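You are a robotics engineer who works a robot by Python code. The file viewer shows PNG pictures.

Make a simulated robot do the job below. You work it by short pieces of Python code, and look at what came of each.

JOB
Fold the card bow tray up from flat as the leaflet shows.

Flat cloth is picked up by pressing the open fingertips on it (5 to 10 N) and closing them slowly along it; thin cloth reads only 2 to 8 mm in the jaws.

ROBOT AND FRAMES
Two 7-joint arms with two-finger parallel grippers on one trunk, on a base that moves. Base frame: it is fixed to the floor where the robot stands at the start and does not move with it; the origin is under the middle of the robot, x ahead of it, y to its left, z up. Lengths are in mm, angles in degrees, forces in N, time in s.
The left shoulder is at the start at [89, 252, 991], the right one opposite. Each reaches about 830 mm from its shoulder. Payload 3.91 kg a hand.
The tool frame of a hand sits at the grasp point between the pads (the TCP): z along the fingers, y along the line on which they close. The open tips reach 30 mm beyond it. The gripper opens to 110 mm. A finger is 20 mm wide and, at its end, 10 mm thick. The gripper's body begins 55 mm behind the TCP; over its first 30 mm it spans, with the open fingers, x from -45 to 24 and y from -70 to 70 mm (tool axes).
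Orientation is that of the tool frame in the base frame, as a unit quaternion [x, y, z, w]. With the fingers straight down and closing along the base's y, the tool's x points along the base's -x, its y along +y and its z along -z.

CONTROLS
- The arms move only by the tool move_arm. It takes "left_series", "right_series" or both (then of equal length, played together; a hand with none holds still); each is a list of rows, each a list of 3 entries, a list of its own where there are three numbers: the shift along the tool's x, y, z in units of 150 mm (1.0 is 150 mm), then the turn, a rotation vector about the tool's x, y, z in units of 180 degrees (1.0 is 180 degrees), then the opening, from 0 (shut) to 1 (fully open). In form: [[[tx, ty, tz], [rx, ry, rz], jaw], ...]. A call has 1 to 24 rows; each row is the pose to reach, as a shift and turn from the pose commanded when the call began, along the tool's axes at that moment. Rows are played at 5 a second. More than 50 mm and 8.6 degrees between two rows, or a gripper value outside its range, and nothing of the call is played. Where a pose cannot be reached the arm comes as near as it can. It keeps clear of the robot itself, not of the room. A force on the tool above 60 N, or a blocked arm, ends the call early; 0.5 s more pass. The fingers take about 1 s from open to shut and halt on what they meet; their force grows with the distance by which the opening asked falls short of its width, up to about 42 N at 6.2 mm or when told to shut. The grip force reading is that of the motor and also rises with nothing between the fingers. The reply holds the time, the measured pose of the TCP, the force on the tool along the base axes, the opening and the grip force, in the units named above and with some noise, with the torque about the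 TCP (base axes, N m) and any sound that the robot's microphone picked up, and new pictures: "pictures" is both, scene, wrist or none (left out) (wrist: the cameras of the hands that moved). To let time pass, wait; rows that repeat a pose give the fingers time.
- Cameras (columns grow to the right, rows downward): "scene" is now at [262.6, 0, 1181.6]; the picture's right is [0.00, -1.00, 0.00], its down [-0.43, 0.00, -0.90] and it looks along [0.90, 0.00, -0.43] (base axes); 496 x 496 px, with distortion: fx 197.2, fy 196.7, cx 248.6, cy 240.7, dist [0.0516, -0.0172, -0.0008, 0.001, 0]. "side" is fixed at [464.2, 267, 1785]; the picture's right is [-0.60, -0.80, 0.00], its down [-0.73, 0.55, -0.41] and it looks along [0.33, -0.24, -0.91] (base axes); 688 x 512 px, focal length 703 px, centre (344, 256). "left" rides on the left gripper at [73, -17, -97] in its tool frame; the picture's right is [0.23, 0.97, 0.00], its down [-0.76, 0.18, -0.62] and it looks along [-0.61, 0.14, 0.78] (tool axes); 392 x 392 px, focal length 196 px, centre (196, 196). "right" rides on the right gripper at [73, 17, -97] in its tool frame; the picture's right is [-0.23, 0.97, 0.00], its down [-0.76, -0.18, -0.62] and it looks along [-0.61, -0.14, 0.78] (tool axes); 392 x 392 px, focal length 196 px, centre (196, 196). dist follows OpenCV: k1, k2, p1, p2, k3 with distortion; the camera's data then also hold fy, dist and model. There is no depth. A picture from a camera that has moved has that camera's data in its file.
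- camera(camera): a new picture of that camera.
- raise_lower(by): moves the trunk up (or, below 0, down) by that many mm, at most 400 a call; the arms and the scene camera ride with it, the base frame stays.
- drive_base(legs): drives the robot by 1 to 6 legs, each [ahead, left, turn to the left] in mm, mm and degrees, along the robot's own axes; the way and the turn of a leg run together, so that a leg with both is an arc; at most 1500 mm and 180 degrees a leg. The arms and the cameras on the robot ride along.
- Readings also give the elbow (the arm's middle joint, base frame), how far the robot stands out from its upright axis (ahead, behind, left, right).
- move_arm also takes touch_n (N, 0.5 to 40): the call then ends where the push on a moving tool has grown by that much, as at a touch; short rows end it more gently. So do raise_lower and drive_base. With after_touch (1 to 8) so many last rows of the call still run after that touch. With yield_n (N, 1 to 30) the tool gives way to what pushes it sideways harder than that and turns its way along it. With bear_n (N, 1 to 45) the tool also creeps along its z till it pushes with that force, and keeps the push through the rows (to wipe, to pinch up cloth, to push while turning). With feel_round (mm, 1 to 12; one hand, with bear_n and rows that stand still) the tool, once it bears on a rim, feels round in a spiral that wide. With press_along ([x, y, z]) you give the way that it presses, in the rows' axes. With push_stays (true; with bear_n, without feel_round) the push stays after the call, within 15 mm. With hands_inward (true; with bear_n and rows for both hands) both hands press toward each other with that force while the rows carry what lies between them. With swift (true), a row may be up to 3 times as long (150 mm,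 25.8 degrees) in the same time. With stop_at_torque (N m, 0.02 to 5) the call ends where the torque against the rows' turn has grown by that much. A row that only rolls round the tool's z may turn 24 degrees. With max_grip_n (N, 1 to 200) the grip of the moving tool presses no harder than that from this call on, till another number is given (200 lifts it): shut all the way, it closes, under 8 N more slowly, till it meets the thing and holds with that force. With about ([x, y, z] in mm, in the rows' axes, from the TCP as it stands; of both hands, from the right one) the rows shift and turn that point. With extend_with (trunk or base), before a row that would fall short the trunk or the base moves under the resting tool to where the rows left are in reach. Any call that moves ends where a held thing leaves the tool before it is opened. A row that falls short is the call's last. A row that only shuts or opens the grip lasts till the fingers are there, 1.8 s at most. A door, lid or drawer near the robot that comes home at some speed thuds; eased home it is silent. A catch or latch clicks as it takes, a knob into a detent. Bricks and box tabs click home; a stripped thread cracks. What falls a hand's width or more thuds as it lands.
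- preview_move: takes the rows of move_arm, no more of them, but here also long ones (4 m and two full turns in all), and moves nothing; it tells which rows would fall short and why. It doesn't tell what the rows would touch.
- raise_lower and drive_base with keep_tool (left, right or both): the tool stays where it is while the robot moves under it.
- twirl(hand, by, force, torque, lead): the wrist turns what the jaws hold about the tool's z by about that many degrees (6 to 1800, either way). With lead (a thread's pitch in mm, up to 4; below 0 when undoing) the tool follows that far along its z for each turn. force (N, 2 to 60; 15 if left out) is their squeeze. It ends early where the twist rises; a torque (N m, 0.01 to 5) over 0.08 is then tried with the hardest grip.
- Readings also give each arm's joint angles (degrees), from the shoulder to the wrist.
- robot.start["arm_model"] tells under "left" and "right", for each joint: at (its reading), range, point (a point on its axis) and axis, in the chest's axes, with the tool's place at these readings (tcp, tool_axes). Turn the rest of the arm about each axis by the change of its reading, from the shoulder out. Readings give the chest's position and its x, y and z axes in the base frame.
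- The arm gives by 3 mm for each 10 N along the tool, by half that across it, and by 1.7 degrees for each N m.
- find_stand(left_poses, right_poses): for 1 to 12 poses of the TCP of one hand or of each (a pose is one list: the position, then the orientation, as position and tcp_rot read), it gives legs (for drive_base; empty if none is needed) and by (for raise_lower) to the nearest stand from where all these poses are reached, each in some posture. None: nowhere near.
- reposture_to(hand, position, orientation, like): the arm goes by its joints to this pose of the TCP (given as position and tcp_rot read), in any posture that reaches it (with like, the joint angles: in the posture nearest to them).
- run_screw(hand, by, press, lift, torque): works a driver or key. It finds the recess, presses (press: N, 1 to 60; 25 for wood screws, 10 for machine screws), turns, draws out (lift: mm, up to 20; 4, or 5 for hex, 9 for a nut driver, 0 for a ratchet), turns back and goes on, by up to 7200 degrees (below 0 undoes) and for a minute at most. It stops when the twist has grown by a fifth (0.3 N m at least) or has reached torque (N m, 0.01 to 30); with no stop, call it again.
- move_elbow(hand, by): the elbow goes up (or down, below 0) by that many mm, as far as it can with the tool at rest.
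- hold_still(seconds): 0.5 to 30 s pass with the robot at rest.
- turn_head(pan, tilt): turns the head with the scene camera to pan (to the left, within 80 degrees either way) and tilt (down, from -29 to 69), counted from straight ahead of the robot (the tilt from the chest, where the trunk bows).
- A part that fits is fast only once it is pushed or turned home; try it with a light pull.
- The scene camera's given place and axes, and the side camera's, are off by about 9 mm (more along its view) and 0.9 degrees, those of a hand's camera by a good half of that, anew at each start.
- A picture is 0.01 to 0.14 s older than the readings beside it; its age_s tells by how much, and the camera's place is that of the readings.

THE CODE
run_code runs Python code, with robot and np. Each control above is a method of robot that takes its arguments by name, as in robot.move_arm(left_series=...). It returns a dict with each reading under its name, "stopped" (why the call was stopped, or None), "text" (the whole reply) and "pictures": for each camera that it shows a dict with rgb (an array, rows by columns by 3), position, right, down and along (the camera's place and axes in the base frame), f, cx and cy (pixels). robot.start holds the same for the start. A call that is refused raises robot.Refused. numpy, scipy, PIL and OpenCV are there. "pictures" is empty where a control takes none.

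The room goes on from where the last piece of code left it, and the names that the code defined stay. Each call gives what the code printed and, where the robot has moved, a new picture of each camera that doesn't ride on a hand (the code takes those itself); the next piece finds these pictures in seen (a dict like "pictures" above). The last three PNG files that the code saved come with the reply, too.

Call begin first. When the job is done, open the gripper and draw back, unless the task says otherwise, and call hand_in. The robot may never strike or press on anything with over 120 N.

Request:
begin()

```text
The code runs in /workdir/runs/start0.
time: 0.0
left_position: [427.5, 256.7, 1084.2]
left_tcp_rot: [0.0, 1.0, 0.0, 0.0]
left_contact_force: [-0.2, 1.0, 0.2]
left_wrist_torque: [0.0, -0.02, 0.03]
left_width: 109.9
left_gripper_force: 0.0
left_joint angles: [161.0, 49.7, -83.1, 104.0, -57.5, 115.2, -116.8]
left_elbow: [282.0, 486.9, 1129.1]
right_position: [352.6, -95.7, 1076.2]
right_tcp_rot: [0.0, 1.0, 0.0, 0.0]
right_contact_force: [0.6, -0.4, -0.4]
right_wrist_torque: [-0.01, 0.0, 0.04]
right_width: 109.9
right_gripper_force: 0.0
right_joint angles: [147.8, 24.5, -60.9, 111.2, -54.7, 115.1, -79.9]
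right_elbow: [376.8, -367.2, 1116.5]
trunk travel left (down, up): [-250.0, 264.0]
robot x, y, heading: [-1.3, -0.6, -0.1]
stands out: [478.0, 321.0, 557.0, 438.0]
chest position: [73.2, 1.9, 1003.6]
chest axes: [[0.8068, 0.0, -0.5908], [0.0, 1.0, 0.0], [0.5908, 0.0, 0.8068]]
head pan, tilt: [0.0, 25.5]
at 0 s; pictures: scene, side
```

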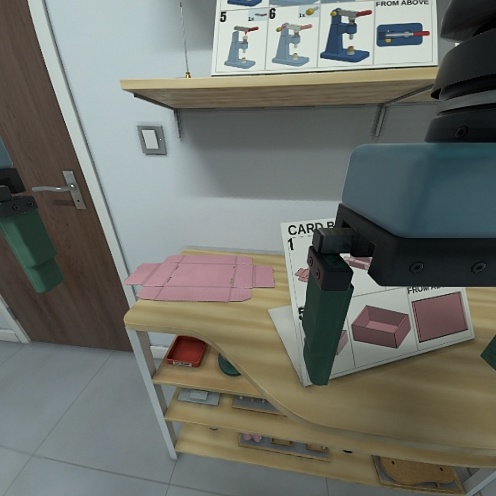

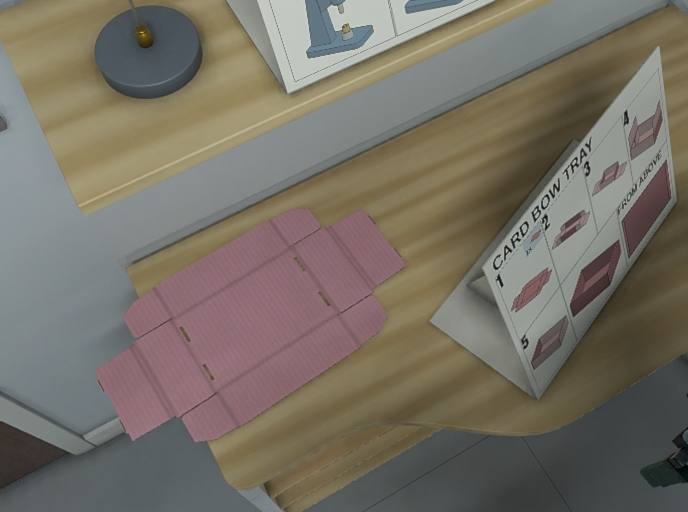

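```python
from PIL import Image
import cv2, json
print(robot.start.keys())
print(robot.start['arm_model'])
for k,v in robot.start['pictures'].items():
    print(k,{a:b for a,b in v.items() if a!='rgb'})
def save(img,name,scale=1):
    im=Image.fromarray(np.asarray(img).astype(np.uint8))
    if scale!=1: im=im.resize((int(im.width*scale),int(im.height*scale)),Image.LANCZOS)
    im.save(name)
r=robot.camera(camera='right'); print(r['text'])
save(r['pictures']['right']['rgb'],'r.png',2)
r=robot.camera(camera='left')
save(r['pictures']['left']['rgb'],'l.png',2)
save(robot.start['pictures']['side']['rgb'],'s.png',2)
```

```text
dict_keys(['stopped', 'text', 'time', 'left_position', 'left_tcp_rot', 'left_contact_force', 'left_wrist_torque', 'left_width', 'left_gripper_force', 'left_joint angles', 'left_elbow', 'right_position', 'right_tcp_rot', 'right_contact_force', 'right_wrist_torque', 'right_width', 'right_gripper_force', 'right_joint angles', 'right_elbow', 'trunk travel left (down, up)', 'robot x, y, heading', 'stands out', 'chest position', 'chest axes', 'head pan, tilt', 'pictures', 'arm_model'])
{'left': {'at': [160.99, 49.68, -83.1, 103.99, -57.49, 115.16, -116.8], 'range': [[-66.0, 170.0], [-23.0, 147.0], [-147.0, 147.0], [2.0, 144.0], [-164.0, 164.0], [-115.0, 115.0], [-172.0, 172.0]], 'point': [[20.0, 182.0, 0.0], [20.0, 252.0, 0.0], [41.0, 328.1, 61.1], [94.1, 486.5, 226.2], [108.9, 424.6, 307.0], [125.2, 255.9, 429.1], [157.7, 255.9, 384.7]], 'axis': [[0.0, -1.0, 0.0], [-0.9455, 0.0, 0.3257], [-0.2108, -0.7625, -0.6117], [0.9684, -0.0777, -0.2368], [-0.0782, 0.8076, -0.5845], [0.72, 0.4512, 0.5272], [-0.5909, 0.0003, 0.8068]], 'slides': [False, False, False, False, False, False, False], 'tcp': [237.5, 255.9, 275.8], 'tool_axes': [[-0.8068, -0.0004, -0.5909], [-0.0002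, 1.0, -0.0004], [0.5909, -0.0003, -0.8068]]}, 'right': {'at': [147.79, 24.53, -60.9, 111.24, -54.67, 115.14, -79.93], 'range': [[-66.0, 170.0], [-23.0, 147.0], [-147.0, 147.0], [2.0, 144.0], [-164.0, 164.0], [-115.0, 115.0], [-172.0, 172.0]], 'point': [[20.0, -182.0, 0.0], [20.0, -252.0, 0.0], [68.4, -293.5, 76.8], [174.8, -366.3, 273.1], [148.8, -281.7, 325.3], [69.6, -95.5, 377.3], [102.1, -95.5, 332.9]], 'axis': [[0.0, -1.0, 0.0], [0.8461, 0.0, -0.533], [0.4849, -0.4152, 0.7697], [-0.8469, -0.4425, 0.2948], [-0.379, 0.8913, 0.2489], [-0.794, -0.175, -0.5822], [0.5913, 0.0, -0.8064]], 'slides': [False, False, False, False, False, False, False], 'tcp': [181.9, -95.5, 224.1], 'tool_axes': [[-0.8064, -0.0001, -0.5913], [-0.0001, 1.0, 0.0], [0.5913, 0.0, -0.8064]]}}
scene {'position': array([ 262.6,    0. , 1181.6]), 'right': array([ 0., -1.,  0.]), 'down': array([-0.4309,  0.    , -0.9024]), 'along': array([ 0.9024,  0.    , -0.4309]), 'f': 197.2, 'cx': 248.6, 'cy': 240.7, 'fy': 196.7, 'dist': array([ 0.0516, -0.0172, -0.0008,  0.001 ,  0.    ]), 'model': 'radial', 'age_s': 0.038}
right {'position': array([ 280.7,  -78.5, 1173.9]), 'right': array([2.280e-01, 9.737e-01, 3.000e-04]), 'down': array([ 0.7604, -0.1782,  0.6244]), 'along': array([ 0.6081, -0.1421, -0.781 ]), 'f': 196.0, 'cx': 196.0, 'cy': 196.0, 'age_s': 0.038}
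left {'position': array([ 355.8,  239.1, 1182. ]), 'right': array([-0.228 ,  0.9737, -0.0018]), 'down': array([0.7604, 0.1793, 0.6242]), 'along': array([ 0.6081,  0.141 , -0.7812]), 'f': 196.0, 'cx': 196.0, 'cy': 196.0, 'age_s': 0.023}
side {'position': array([ 464.2,  267. , 1785. ]), 'right': array([-0.5979, -0.8016,  0.    ]), 'down': array([-0.7323,  0.5462, -0.4068]), 'along': array([ 0.3261, -0.2432, -0.9135]), 'f': 703.4, 'cx': 344.0, 'cy': 256.0, 'age_s': 0.108}
taken
at 0 s; pictures: r.png, l.png, s.png
```

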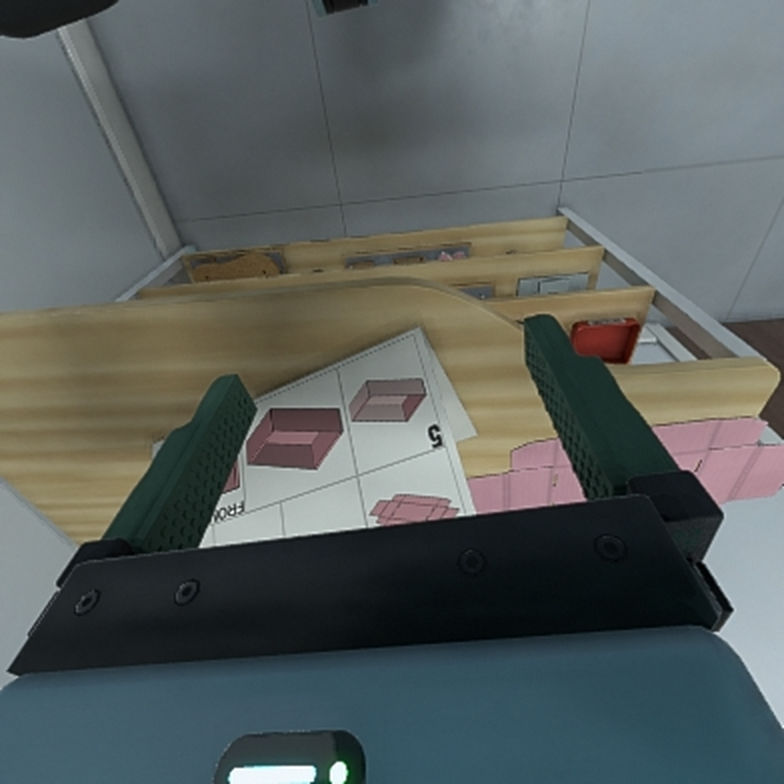

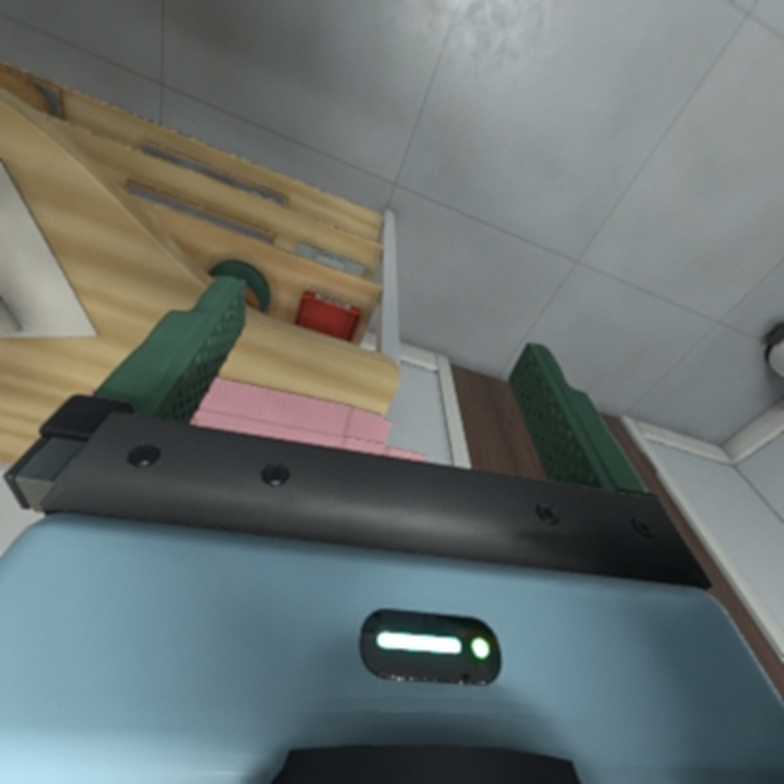

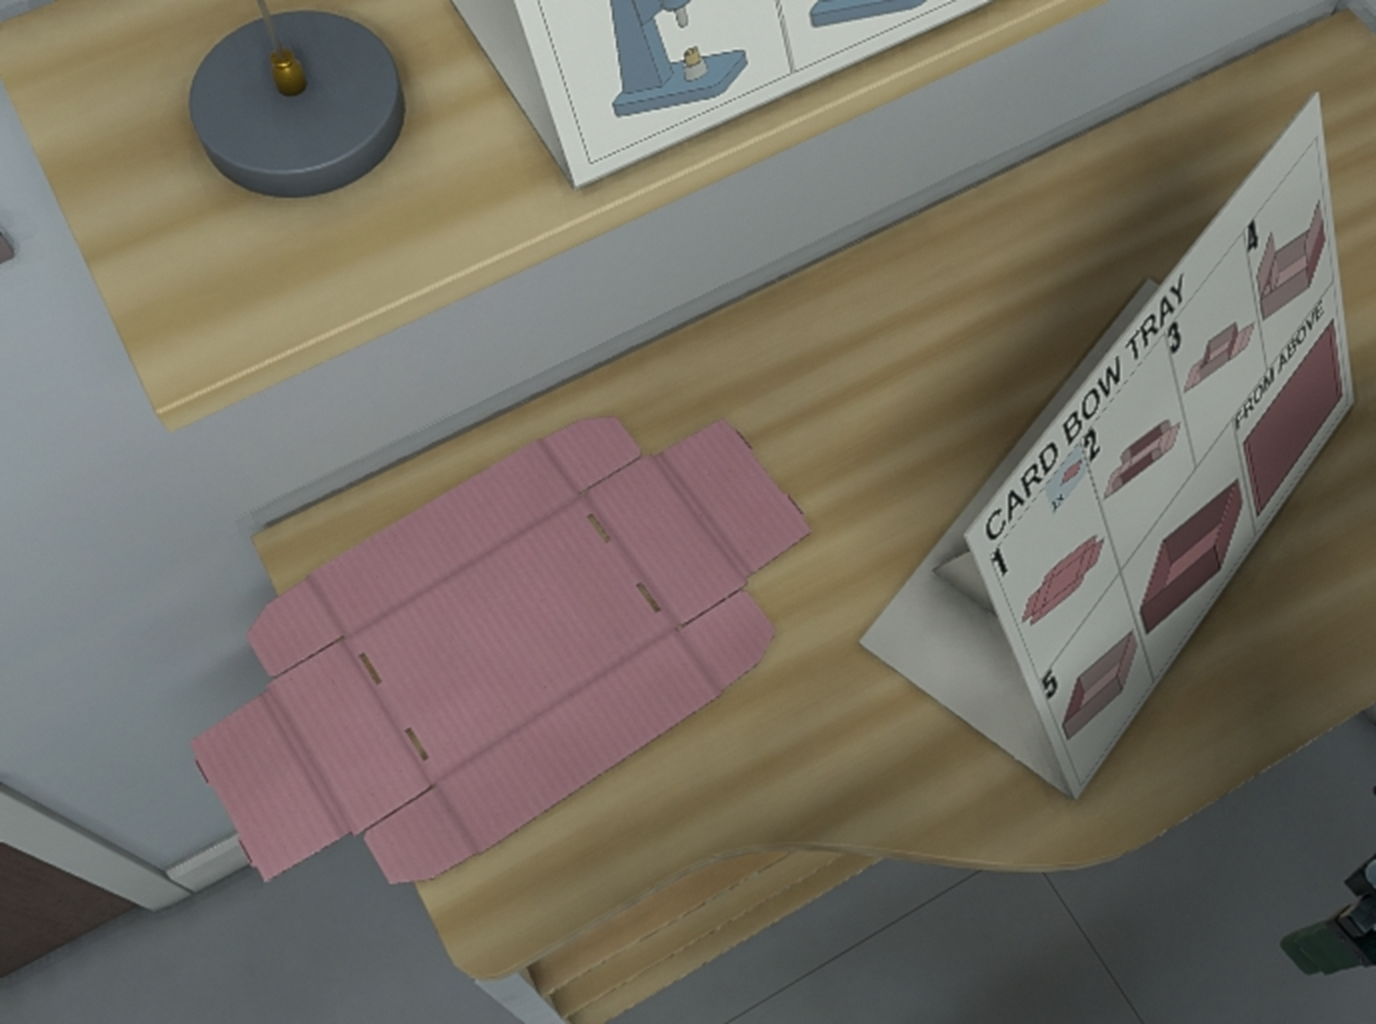

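```python
from scipy.spatial.transform import Rotation as Rot, Slerp
np.set_printoptions(precision=1,suppress=True,linewidth=150)
def ray(cam,u,v):
    if 'dist' in cam and cam['dist'] is not None:
        K=np.array([[cam['f'],0,cam['cx']],[0,cam.get('fy',cam['f']),cam['cy']],[0,0,1]])
        x,y=cv2.undistortPoints(np.array([[[u,v]]],float),K,np.array(cam['dist'],float))[0,0]
    else:
        x=(u-cam['cx'])/cam['f']; y=(v-cam['cy'])/cam['f']
    d=np.array(cam['along'])+x*np.array(cam['right'])+y*np.array(cam['down'])
    return np.array(cam['position'],float), d/np.linalg.norm(d)
def onz(cam,u,v,z):
    o,d=ray(cam,u,v); return o+d*(z-o[2])/d[2]
def proj(cam,P):
    P=np.atleast_2d(np.array(P,float))-cam['position']
    x=P@cam['right'];y=P@cam['down'];z=P@cam['along']
    x=x/z;y=y/z
    if 'dist' in cam and cam['dist'] is not None:
        k1,k2,p1,p2,k3=cam['dist']; r2=x*x+y*y; k=1+k1*r2+k2*r2**2+k3*r2**3
        x,y=x*k+2*p1*x*y+p2*(r2+2*x*x), y*k+p1*(r2+2*y*y)+2*p2*x*y
    return np.stack([cam['cx']+cam['f']*x,cam['cy']+cam.get('fy',cam['f'])*y],1)
def tri(obs):
    A=np.zeros((3,3));b=np.zeros(3)
    rs=[ray(*o) for o in obs]
    for o,d in rs:
        M=np.eye(3)-np.outer(d,d);A+=M;b+=M@o
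    p=np.linalg.solve(A,b)
    return p,[round(float(np.linalg.norm(np.cross(p-o,d))),1) for o,d in rs]
S0=robot.start['pictures']['side'];C0=robot.start['pictures']['scene']
save(C0['rgb'][200:400,100:400],'c.png',4)
for nm,a,b in [('table front left corner',(235,487),(125,322)),('leaflet bl',(537,398),(303,386)),('leaflet tl',(483,268),(281,223)),('blank RF',(404,264),(274,287)),('blank RB',(362,210),(273,267)),('shelf corner',(80,206),(119,80)),('leaflet base',(431,321),(268,309))]:
    print(nm,tri([(S0,*a),(C0,*b)]))
```

```text
table front left corner (array([640.2, 323.3, 765.4]), [3.5, 3.5])
leaflet bl (array([479.5, -94.2, 781.1]), [5.2, 5.2])
leaflet tl (array([ 621.7,  -56. , 1045.3]), [7.1, 7.1])
blank RF (array([757.1, -73.3, 782.1]), [6.5, 6.5])
blank RB (array([872.7, -81.3, 779.9]), [8.6, 8.6])
shelf corner (array([ 794.9,  275.2, 1301.5]), [2.4, 2.4])
leaflet base (array([659.4, -45.7, 787.4]), [6.4, 6.4])
at 0 s; pictures: c.png
```

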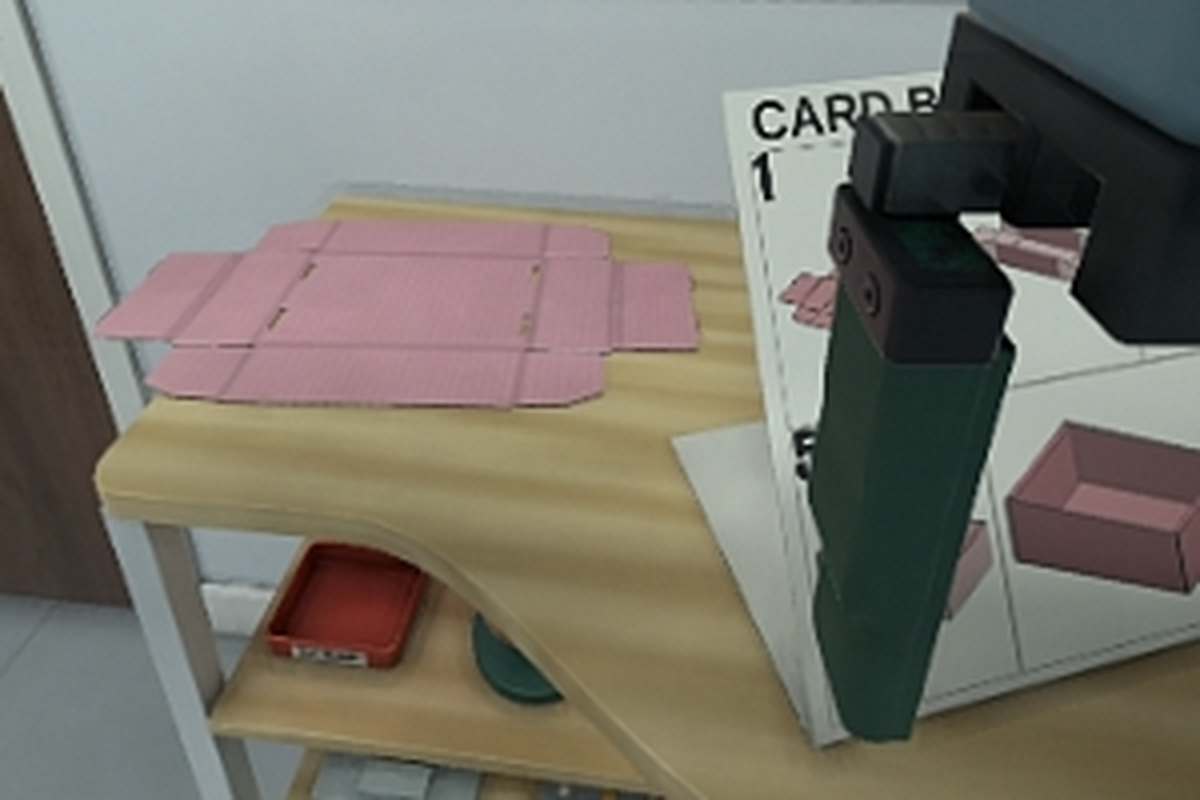

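```python
ST={}
def upd(r):
    for k,v in r.items():
        if k not in('pictures','text'): ST[k]=v
    return r
upd(robot.start)
CMD={h:(np.array(ST[h+'_position'],float),Rot.from_quat(ST[h+'_tcp_rot'])) for h in('left','right')}
def meas(h): return np.array(ST[h+'_position'],float),Rot.from_quat(ST[h+'_tcp_rot'])
JAW={'left':1.0,'right':1.0}
def sync(h): CMD[h]=meas(h)
def rowof(h,p,R,j):
    p0,R0=CMD[h]
    return [list(map(float,R0.inv().apply(np.array(p,float)-p0)/150)),list(map(float,(R0.inv()*R).as_rotvec()/np.pi)),float(j)]
def interp(p0,R0,p1,R1,step=40,ang=7.5,n=None):
    d=np.linalg.norm(p1-p0);a=np.degrees((R0.inv()*R1).magnitude())
    if n is None: n=max(1,int(np.ceil(max(d/step,a/ang))))
    rv=(R0.inv()*R1).as_rotvec()
    return [(p0+(p1-p0)*t,R0*Rot.from_rotvec(rv*t)) for t in np.arange(1,n+1)/n]
def status(r=None,hs=('left','right')):
    if r is not None and r.get('stopped'): print('STOPPED:',r['stopped'])
    for h in hs:
        p,R=meas(h)
        print(h,p,'z',np.round(R.as_matrix()[:,2],2).tolist(),'F',ST[h+'_contact_force'],'w',ST[h+'_width'],'g',ST[h+'_gripper_force'],'err',p-CMD[h][0])
def play(paths,pictures='none',quiet=False,**kw):
    # paths: {hand:[(p,R,jaw),...]}
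    n=max(len(v) for v in paths.values())
    paths={h:list(v)+[v[-1]]*(n-len(v)) for h,v in paths.items()}
    r=None
    for i in range(0,n,24):
        args={h+'_series':[rowof(h,*q) for q in v[i:i+24]] for h,v in paths.items()}
        r=upd(robot.move_arm(pictures=pictures,**args,**kw))
        for h,v in paths.items():
            q=v[i:i+24][-1]; JAW[h]=q[2]
            CMD[h]=(np.array(q[0],float),q[1])
        for k in r:
            if 'sound' in k or 'heard' in k: print('SOUND',r[k])
        if r['stopped']:
            for h in paths: sync(h)
            break
    if not quiet: status(r,paths.keys())
    return r
def path(h,wps,jaw=None,step=40,ang=7.5):
    p0,R0=CMD[h]; out=[]; j=JAW[h] if jaw is None else jaw
    for w in wps:
        p1=np.array(w[0],float); R1=w[1] if len(w)>1 and w[1] is not None else R0
        if len(w)>2: j=w[2]
        out+=[(p,R,j) for p,R in interp(p0,R0,p1,R1,step,ang)]
        p0,R0=p1,R1
    return out
def go(h,p,R=None,jaw=None,step=40,ang=7.5,**kw):
    return play({h:path(h,[(p,R)],jaw,step,ang)},**kw)
def prev(h,wps):
    rows=[rowof(h,np.array(w[0],float),w[1],JAW[h]) for w in wps]
    r=robot.preview_move(**{h+'_series':rows}); print(r['text']); return r
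def Rzy(z,y):
    z=np.array(z,float);z/=np.linalg.norm(z);y=np.array(y,float);y-=z*(y@z);y/=np.linalg.norm(y)
    return Rot.from_matrix(np.stack([np.cross(y,z),y,z],1))
def Rzx(z,x):
    z=np.array(z,float);z/=np.linalg.norm(z);x=np.array(x,float);x-=z*(x@z);x/=np.linalg.norm(x)
    return Rot.from_matrix(np.stack([x,np.cross(z,x),z],1))
def cam(n):
    r=robot.camera(camera=n); return r['pictures'][n]
DOWN=Rot.from_quat([0,1,0,0])
r=go('right',[300,-420,1076],DOWN)
print(r['text'])
r=upd(robot.turn_head(pan=-30,tilt=35)); save(r['pictures']['scene']['rgb'],'c.png',2.5)
```

```text
right [ 352.  -109.5 1075.6] z [0.0, 0.0, -1.0] F [0.7, 0.0, 0.0] w 109.9 g 0.0 err [ 52.  310.5  -0.4]
time: 0.7
left_position: [427.7, 257.0, 1083.9]
left_tcp_rot: [0.0, 1.0, 0.0, 0.0]
left_contact_force: [-0.4, 0.1, 0.3]
left_wrist_torque: [0.0, 0.01, 0.01]
left_width: 109.9
left_gripper_force: 0.0
left_joint angles: [160.7, 49.8, -83.2, 104.2, -57.6, 114.9, -116.8]
left_elbow: [285.1, 486.9, 1131.3]
right_position: [352.0, -109.5, 1075.6]
right_tcp_rot: [0.0, 1.0, 0.0, 0.0]
right_contact_force: [0.7, 0.0, 0.0]
right_wrist_torque: [-0.01, 0.03, 0.02]
right_width: 109.9
right_gripper_force: 0.0
right_joint angles: [147.9, 27.4, -61.2, 113.0, -53.8, 114.9, -81.1]
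right_elbow: [368.8, -378.5, 1120.9]
right hand out of reach, approached as far as the arm can: row 1 (row 1: the arm would meet the robot's body; short by 21.0 mm and 0.0 degrees)
right joints allow a turn about the tool's z of: [260.0, 0.0]
trunk travel left (down, up): [-250.0, 264.0]
robot x, y, heading: [-1.3, -0.6, -0.1]
stands out: [478.0, 321.0, 558.0, 454.0]
chest position: [73.6, 0.1, 1004.2]
chest axes: [[0.8077, -0.0002, -0.5896], [0.0, 1.0, -0.0003], [0.5896, 0.0003, 0.8077]]
head pan, tilt: [0.0, 25.5]
at 2 s; pictures: scene, side, c.png
```

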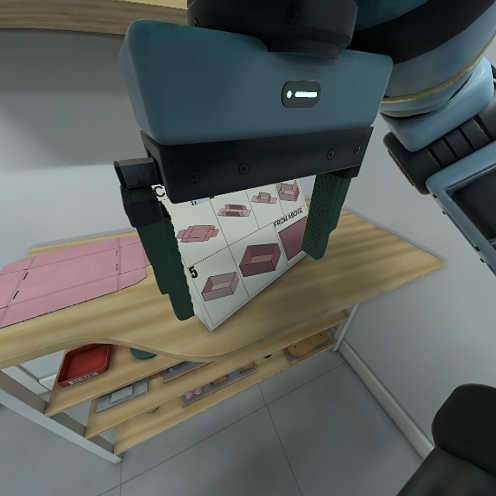

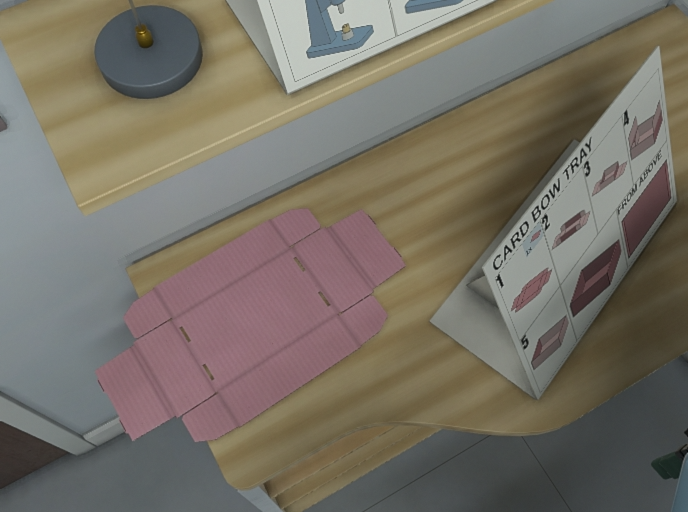

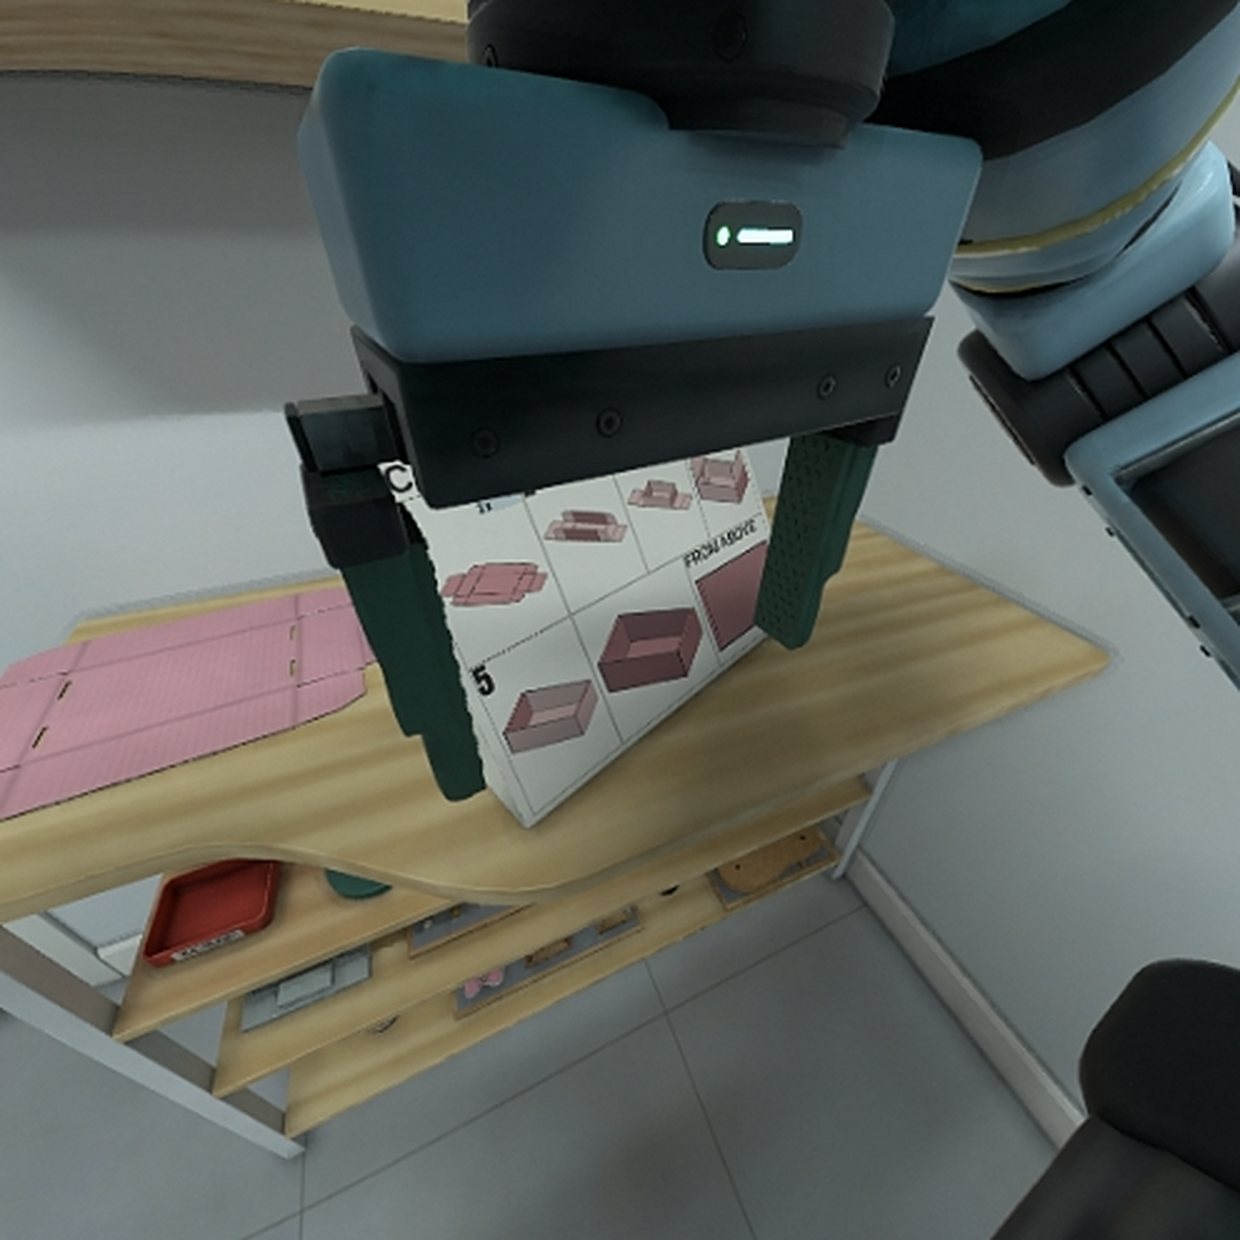

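```python
print(r.keys())
sync('right')
STD=set(k for k in robot.start.keys())
def extra(r):
    out=[]
    for l in r['text'].split('\n'):
        k=l.split(':')[0]
        if k not in STD and 'joints allow' not in l: out.append(l)
    return out
def play(paths,pictures='none',quiet=False,**kw):
    n=max(len(v) for v in paths.values())
    paths={h:list(v)+[v[-1]]*(n-len(v)) for h,v in paths.items()}
    r=None
    for i in range(0,n,24):
        args={h+'_series':[rowof(h,*q) for q in v[i:i+24]] for h,v in paths.items()}
        r=upd(robot.move_arm(pictures=pictures,**args,**kw))
        for h,v in paths.items():
            q=v[i:i+24][-1]; JAW[h]=q[2]
            CMD[h]=(np.array(q[0],float),q[1])
        ex=extra(r)
        if ex: print('  !',' | '.join(ex))
        short='out of reach' in r['text']
        r['short']=short
        if r['stopped'] or short:
            for h in paths:
                if r['stopped'] or (h+' hand out of reach') in r['text']: sync(h)
            break
    if not quiet: status(r,paths.keys())
    return r
BL=onz(S0,537,398,778);BR=onz(S0,676,202,778);TL=onz(S0,483,268,1040);TR=onz(S0,659,46,1040)
print(BL,BR,TL,TR)
nrm=np.cross(BR-BL,TL-BL);nrm/=np.linalg.norm(nrm);print(nrm.round(3).tolist())
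cen=(BL+BR+TL+TR)/4;print(cen)
def viewpose(h,target,vdir,dist,xhint,off=20):
    v=np.array(vdir,float);v/=np.linalg.norm(v)
    xh=np.array(xhint,float);xh-=v*(xh@v);xh/=np.linalg.norm(xh)
    a=np.radians(off)
    z=v*np.cos(a)+xh*np.sin(a);x=-v*np.sin(a)+xh*np.cos(a)
    R=Rzx(z,x)
    c=np.array([73,17 if h=='right' else -17,-97.])
    return np.array(target)-v*dist-R.apply(c),R
p,R=viewpose('right',cen+[0,0,30],-nrm,240,[0,0,-1]);print(p,R.as_matrix().round(2).tolist())
prev('right',[(p,R)])
```

```text
dict_keys(['stopped', 'text', 'time', 'left_position', 'left_tcp_rot', 'left_contact_force', 'left_wrist_torque', 'left_width', 'left_gripper_force', 'left_joint angles', 'left_elbow', 'right_position', 'right_tcp_rot', 'right_contact_force', 'right_wrist_torque', 'right_width', 'right_gripper_force', 'right_joint angles', 'right_elbow', 'trunk travel left (down, up)', 'robot x, y, heading', 'stands out', 'chest position', 'chest axes', 'head pan, tilt', 'pictures'])
[478.6 -89.9 778. ] [ 578.5 -490.3  778. ] [ 622.4  -50.5 1040. ] [ 724.7 -452.8 1040. ]
[-0.843, -0.21, 0.495]
[ 601.  -270.9  909. ]
[ 517.7 -309.2 1031.1] [[-0.74, -0.24, 0.63], [-0.18, 0.97, 0.16], [-0.65, -0.0, -0.76]]
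every row is in reach
at 2 s; pictures: scene, side
```

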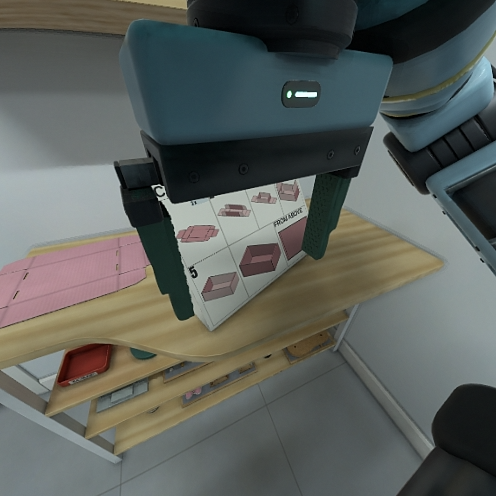

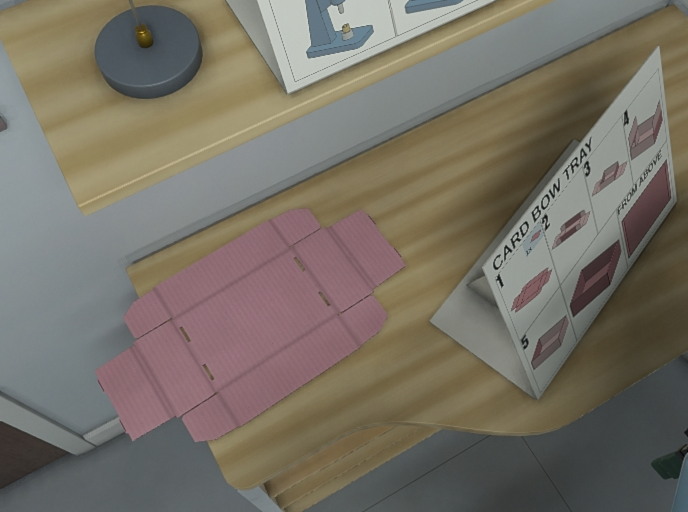

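```python
r=go('right',p,R)
c=cam('right'); save(c['rgb'][::-1,::-1],'r.png',3)
```

```text
right [ 514.2 -311.3 1032. ] z [0.63, 0.16, -0.76] F [-0.1, -0.4, -0.6] w 109.9 g 0.0 err [-3.5 -2.1  0.9]
at 4 s; pictures: scene, side, r.png
```

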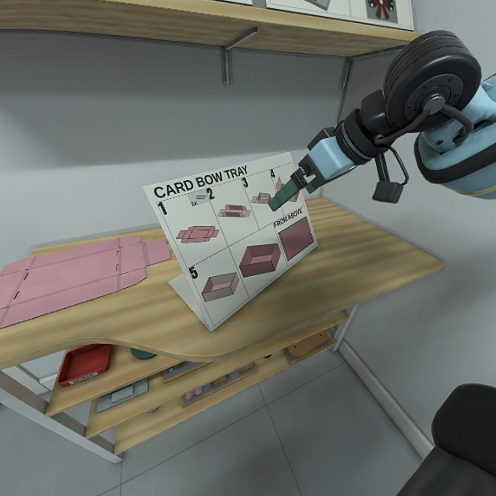

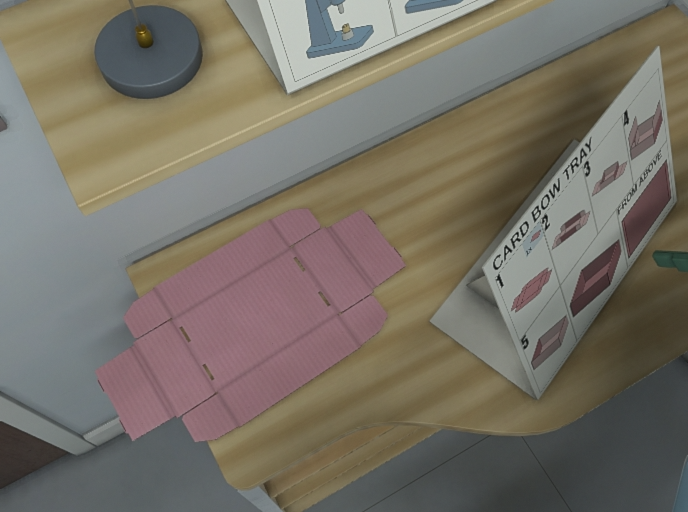

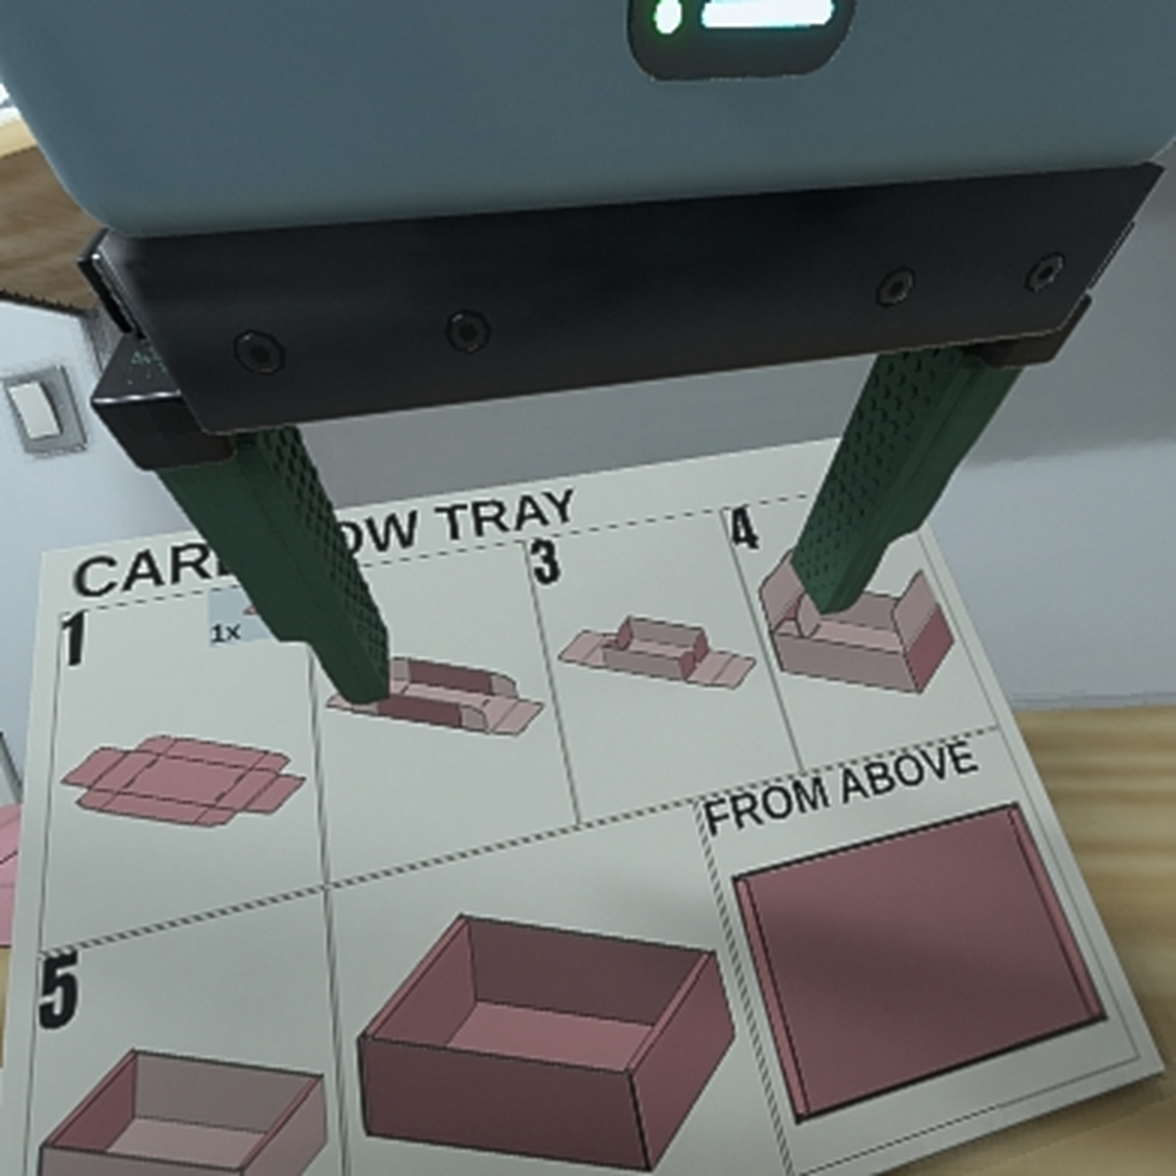

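```python
def lpt(a,b): return BL+(BR-BL)*a+(TL-BL)*b
ims=[]
for a in (0.37,0.8):
    p,R=viewpose('right',lpt(a,0.66),-nrm,185,[0,0,-1])
    print((p-cen)@nrm)
    go('right',p,R)
    c=cam('right'); ims.append(c['rgb'][::-1,::-1][160:392,60:340])
save(ims[0],'a.png',4);save(ims[1],'b.png',4)
```

```text
69.29421746793744
right [ 571.5 -238.7 1014.9] z [0.62, 0.16, -0.76] F [0.2, 0.6, -0.6] w 109.9 g 0.1 err [-2.   0.1 -0.9]
69.29421746793741
right [ 612.6 -414.7 1015. ] z [0.63, 0.16, -0.76] F [0.4, 0.0, 0.0] w 109.9 g 0.1 err [-3.8 -3.7 -0.8]
at 6 s; pictures: scene, side, a.png, b.png
```

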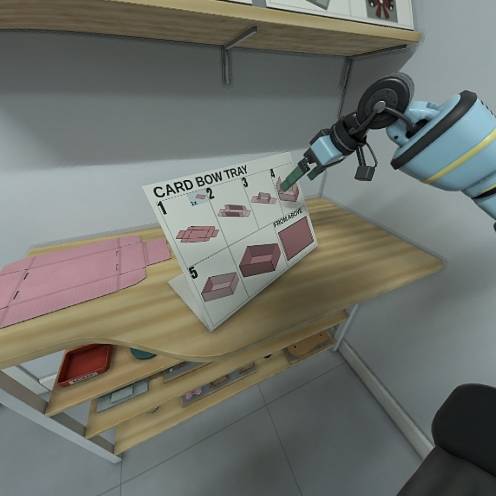

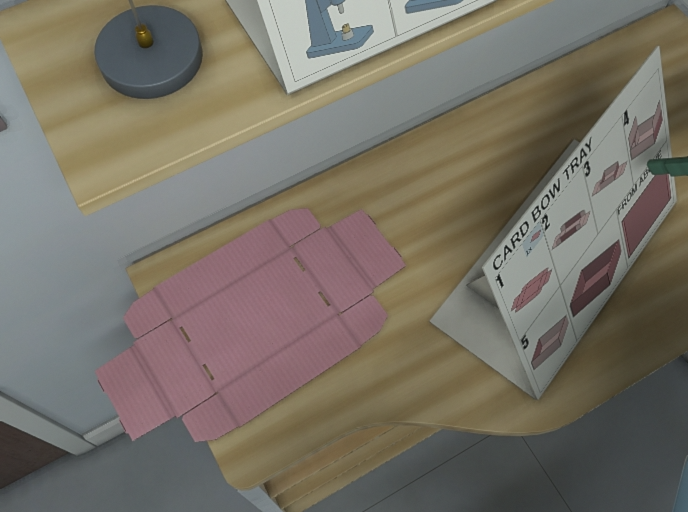

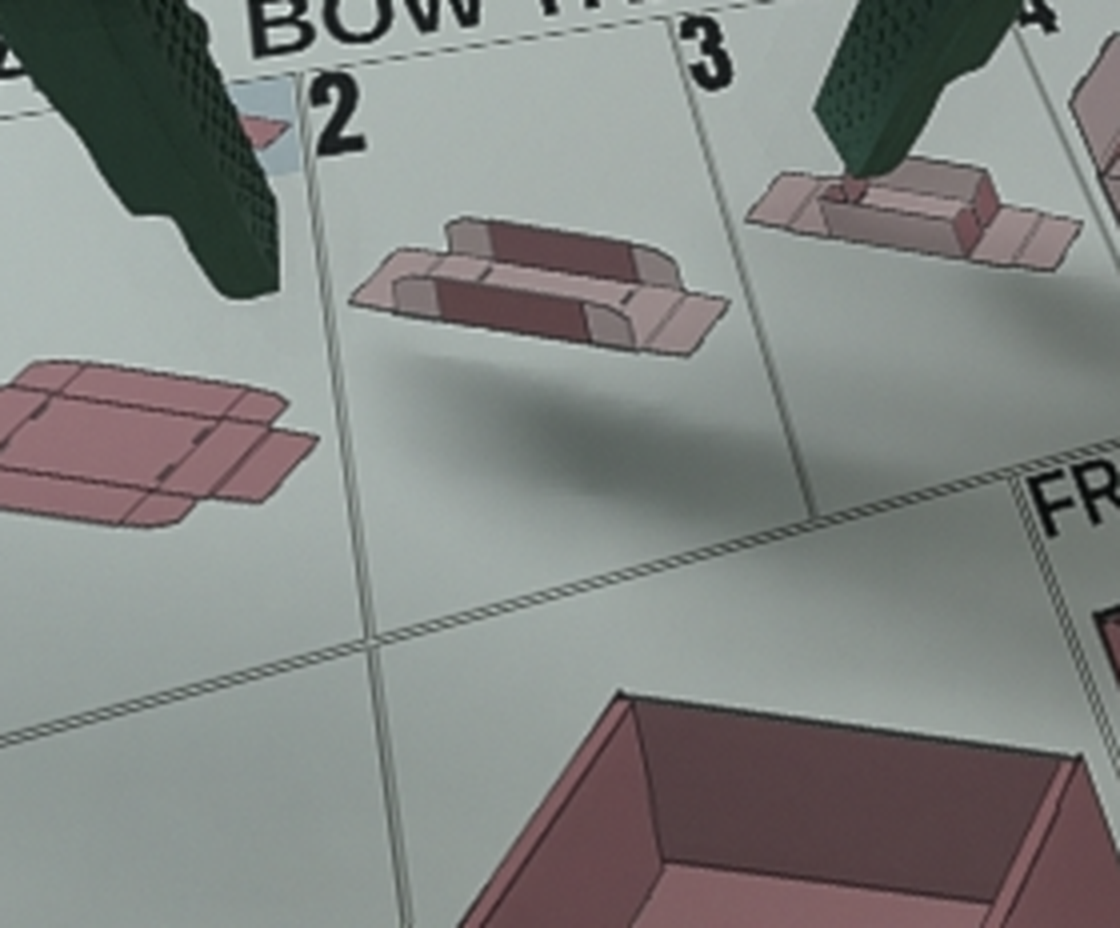

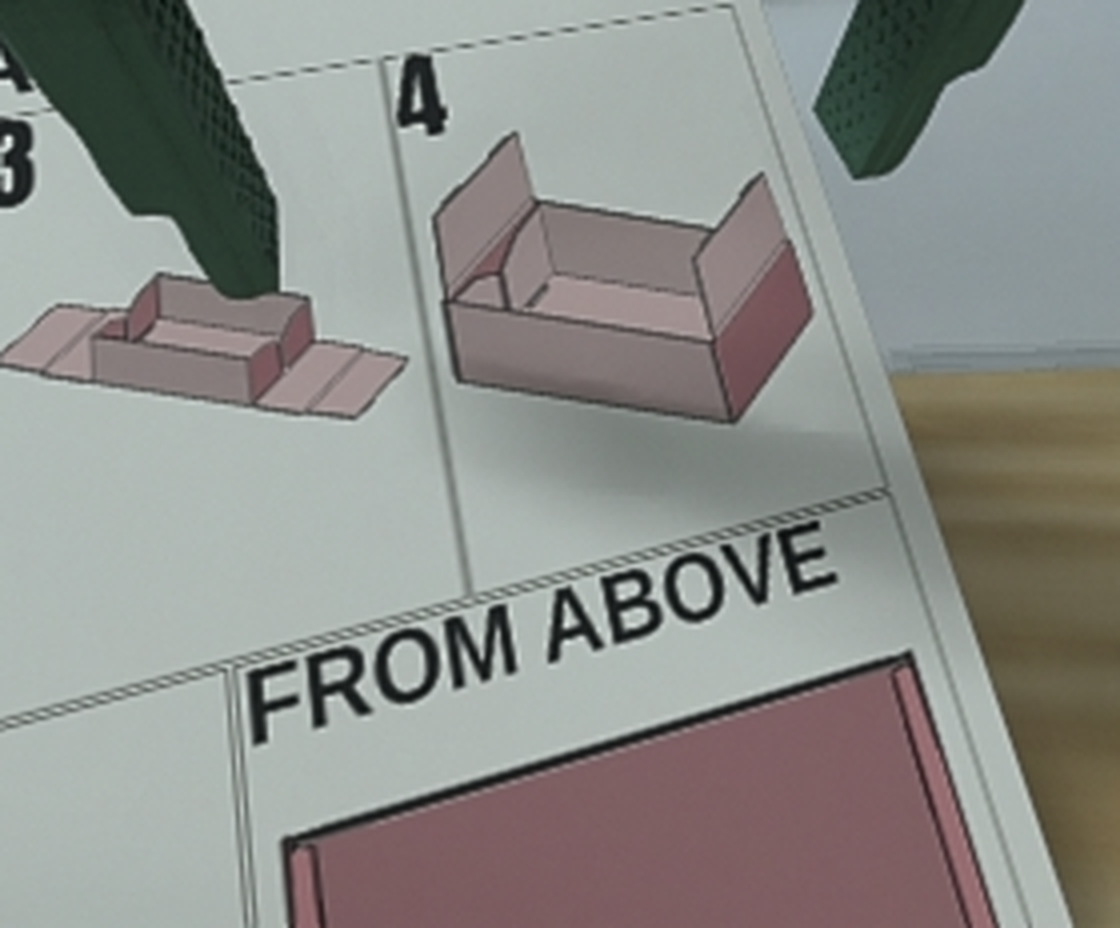

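```python
p,R=viewpose('right',cen+[0,0,60],-nrm,280,[0,0,-1])
go('right',p,R)
pts={'baseLB':(345,637),'baseRB':(582,493),'baseRF':(680,627),'baseLF':(432,787),'wallB_L':(310,573),'wallB_R':(540,440),'wallF_L':(481,853),'wallF_R':(724,693),
'earRB_in':(641,456),'earRF_in':(744,589),'earLF_in':(364,833),'earLB_in':(272,678),'endR_B':(724,420),'endR_F':(810,531),'endL_B':(192,741),'endL_F':(265,880),
'tblBL':(253,538),'tblFL':(462,970),'tbl1':(500,977),'tbl2':(720,855),'tbl3':(800,843),'tbl4':(1050,866),'tbl5':(1130,842),'tbl6':(1370,705),'tblB2':(1340,12),'leafbase1':(860,642),'leafbase2':(1150,280),'leafBL':(1075,797)}
for k,v in pts.items(): print(k,onz(S0,v[0]/2,v[1]/2,778))
def ortho(cam,x0,x1,y0,y1,z,s=2):
    xs=np.arange(x1,x0,-1/s);ys=np.arange(y1,y0,-1/s)
    X,Y=np.meshgrid(xs,ys,indexing='ij')
    P=np.stack([X.ravel(),Y.ravel(),np.full(X.size,z)],1)
    uv=proj(cam,P).reshape(X.shape+(2,)).astype(np.float32)
    im=cv2.remap(np.ascontiguousarray(cam['rgb']).astype(np.uint8),uv[...,0]-0.5,uv[...,1]-0.5,cv2.INTER_CUBIC)
    for x in range(int(np.ceil(x0/50))*50,int(x1),50):
        v=int((x1-x)*s); cv2.line(im,(0,v),(12,v),(255,255,0),1); cv2.putText(im,str(x),(14,v+4),0,0.4,(0,0,255),1)
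        for y in range(int(np.ceil(y0/50))*50,int(y1),50):
            cv2.drawMarker(im,(int((y1-y)*s),v),(0,0,255),cv2.MARKER_CROSS,5)
    for y in range(int(np.ceil(y0/50))*50,int(y1),50):
        u=int((y1-y)*s); cv2.line(im,(u,0),(u,12),(255,255,0),1); cv2.putText(im,str(y),(u-12,24),0,0.4,(0,0,255),1)
    return im
save(ortho(S0,400,1050,-300,500,778,1.6),'o.png')
```

```text
right [ 479.4 -319.2 1080.2] z [0.63, 0.16, -0.76] F [-1.5, -0.6, 0.1] w 109.9 g 0.1 err [-4.6 -1.6 -0.6]
baseLB [895.6 267.8 778. ]
baseRB [886.8  56.1 778. ]
baseRF [751.   60.7 778. ]
baseLF [760.1 276.6 778. ]
wallB_L [956.3 262.5 778. ]
wallB_R [945.3  56.3 778. ]
wallF_L [699.6 274.1 778. ]
wallF_R [690.   65.3 778. ]
earRB_in [885.3  -0.3 778. ]
earRF_in [746.4   3.1 778. ]
earLF_in [761.1 333.1 778. ]
earLB_in [900.4 328.  778. ]
endR_B [871.5 -73.  778. ]
endR_F [753.9 -67.6 778. ]
endL_B [893.5 398.9 778. ]
endL_F [774.5 405.9 778. ]
tblBL [1008.1  283.1  778. ]
tblFL [641.1 328.  778. ]
tbl1 [621.7 309.7 778. ]
tbl2 [597.4 139.5 778. ]
tbl3 [570.2  88.9 778. ]
tbl4 [452.3 -42.3 778. ]
tbl5 [430.7 -99.2 778. ]
tbl6 [ 397.5 -311.5  778. ]
tblB2 [ 869.2 -792.3  778. ]
leafbase1 [660.4 -40.8 778. ]
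leafbase2 [ 762.2 -442.7  778. ]
leafBL [477.6 -90.  778. ]
at 8 s; pictures: scene, side, o.png
```

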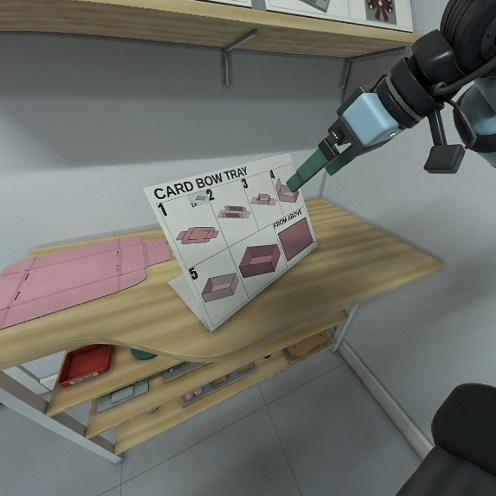

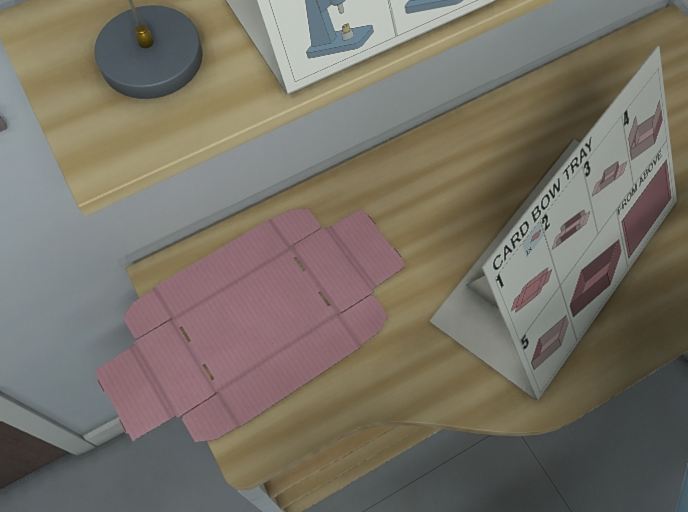

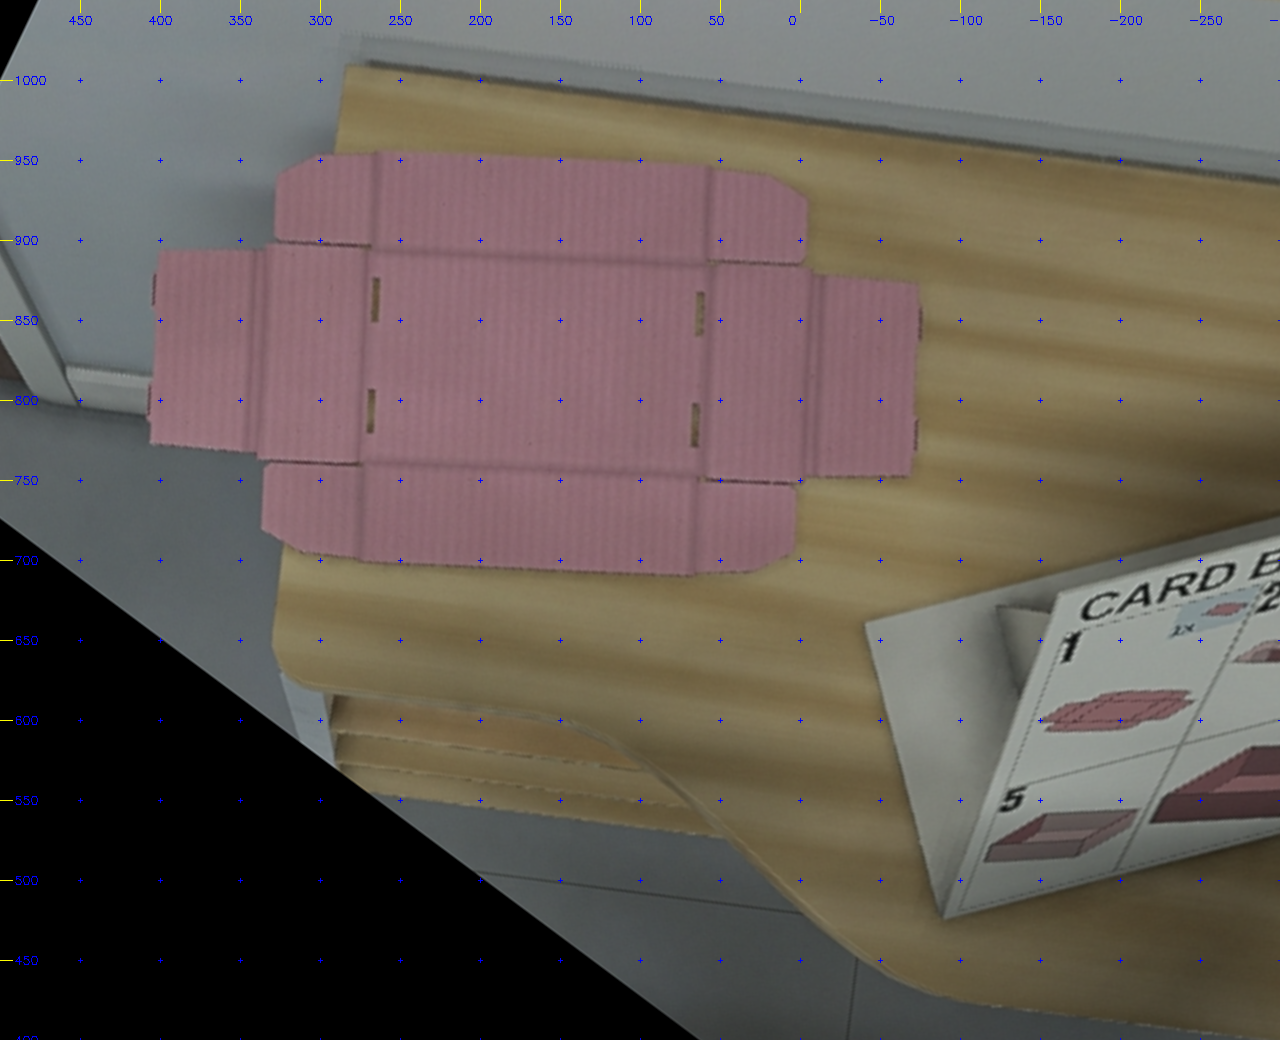

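```python
import time
ims=[]
for pan,tilt in((75,35),(30,65),(25,20)):
    r=upd(robot.turn_head(pan=pan,tilt=tilt)); ims.append(r['pictures']['scene']['rgb'])
save(np.hstack(ims),'c.png',1.2)
```

```text
at 13 s; pictures: scene, side, c.png
```

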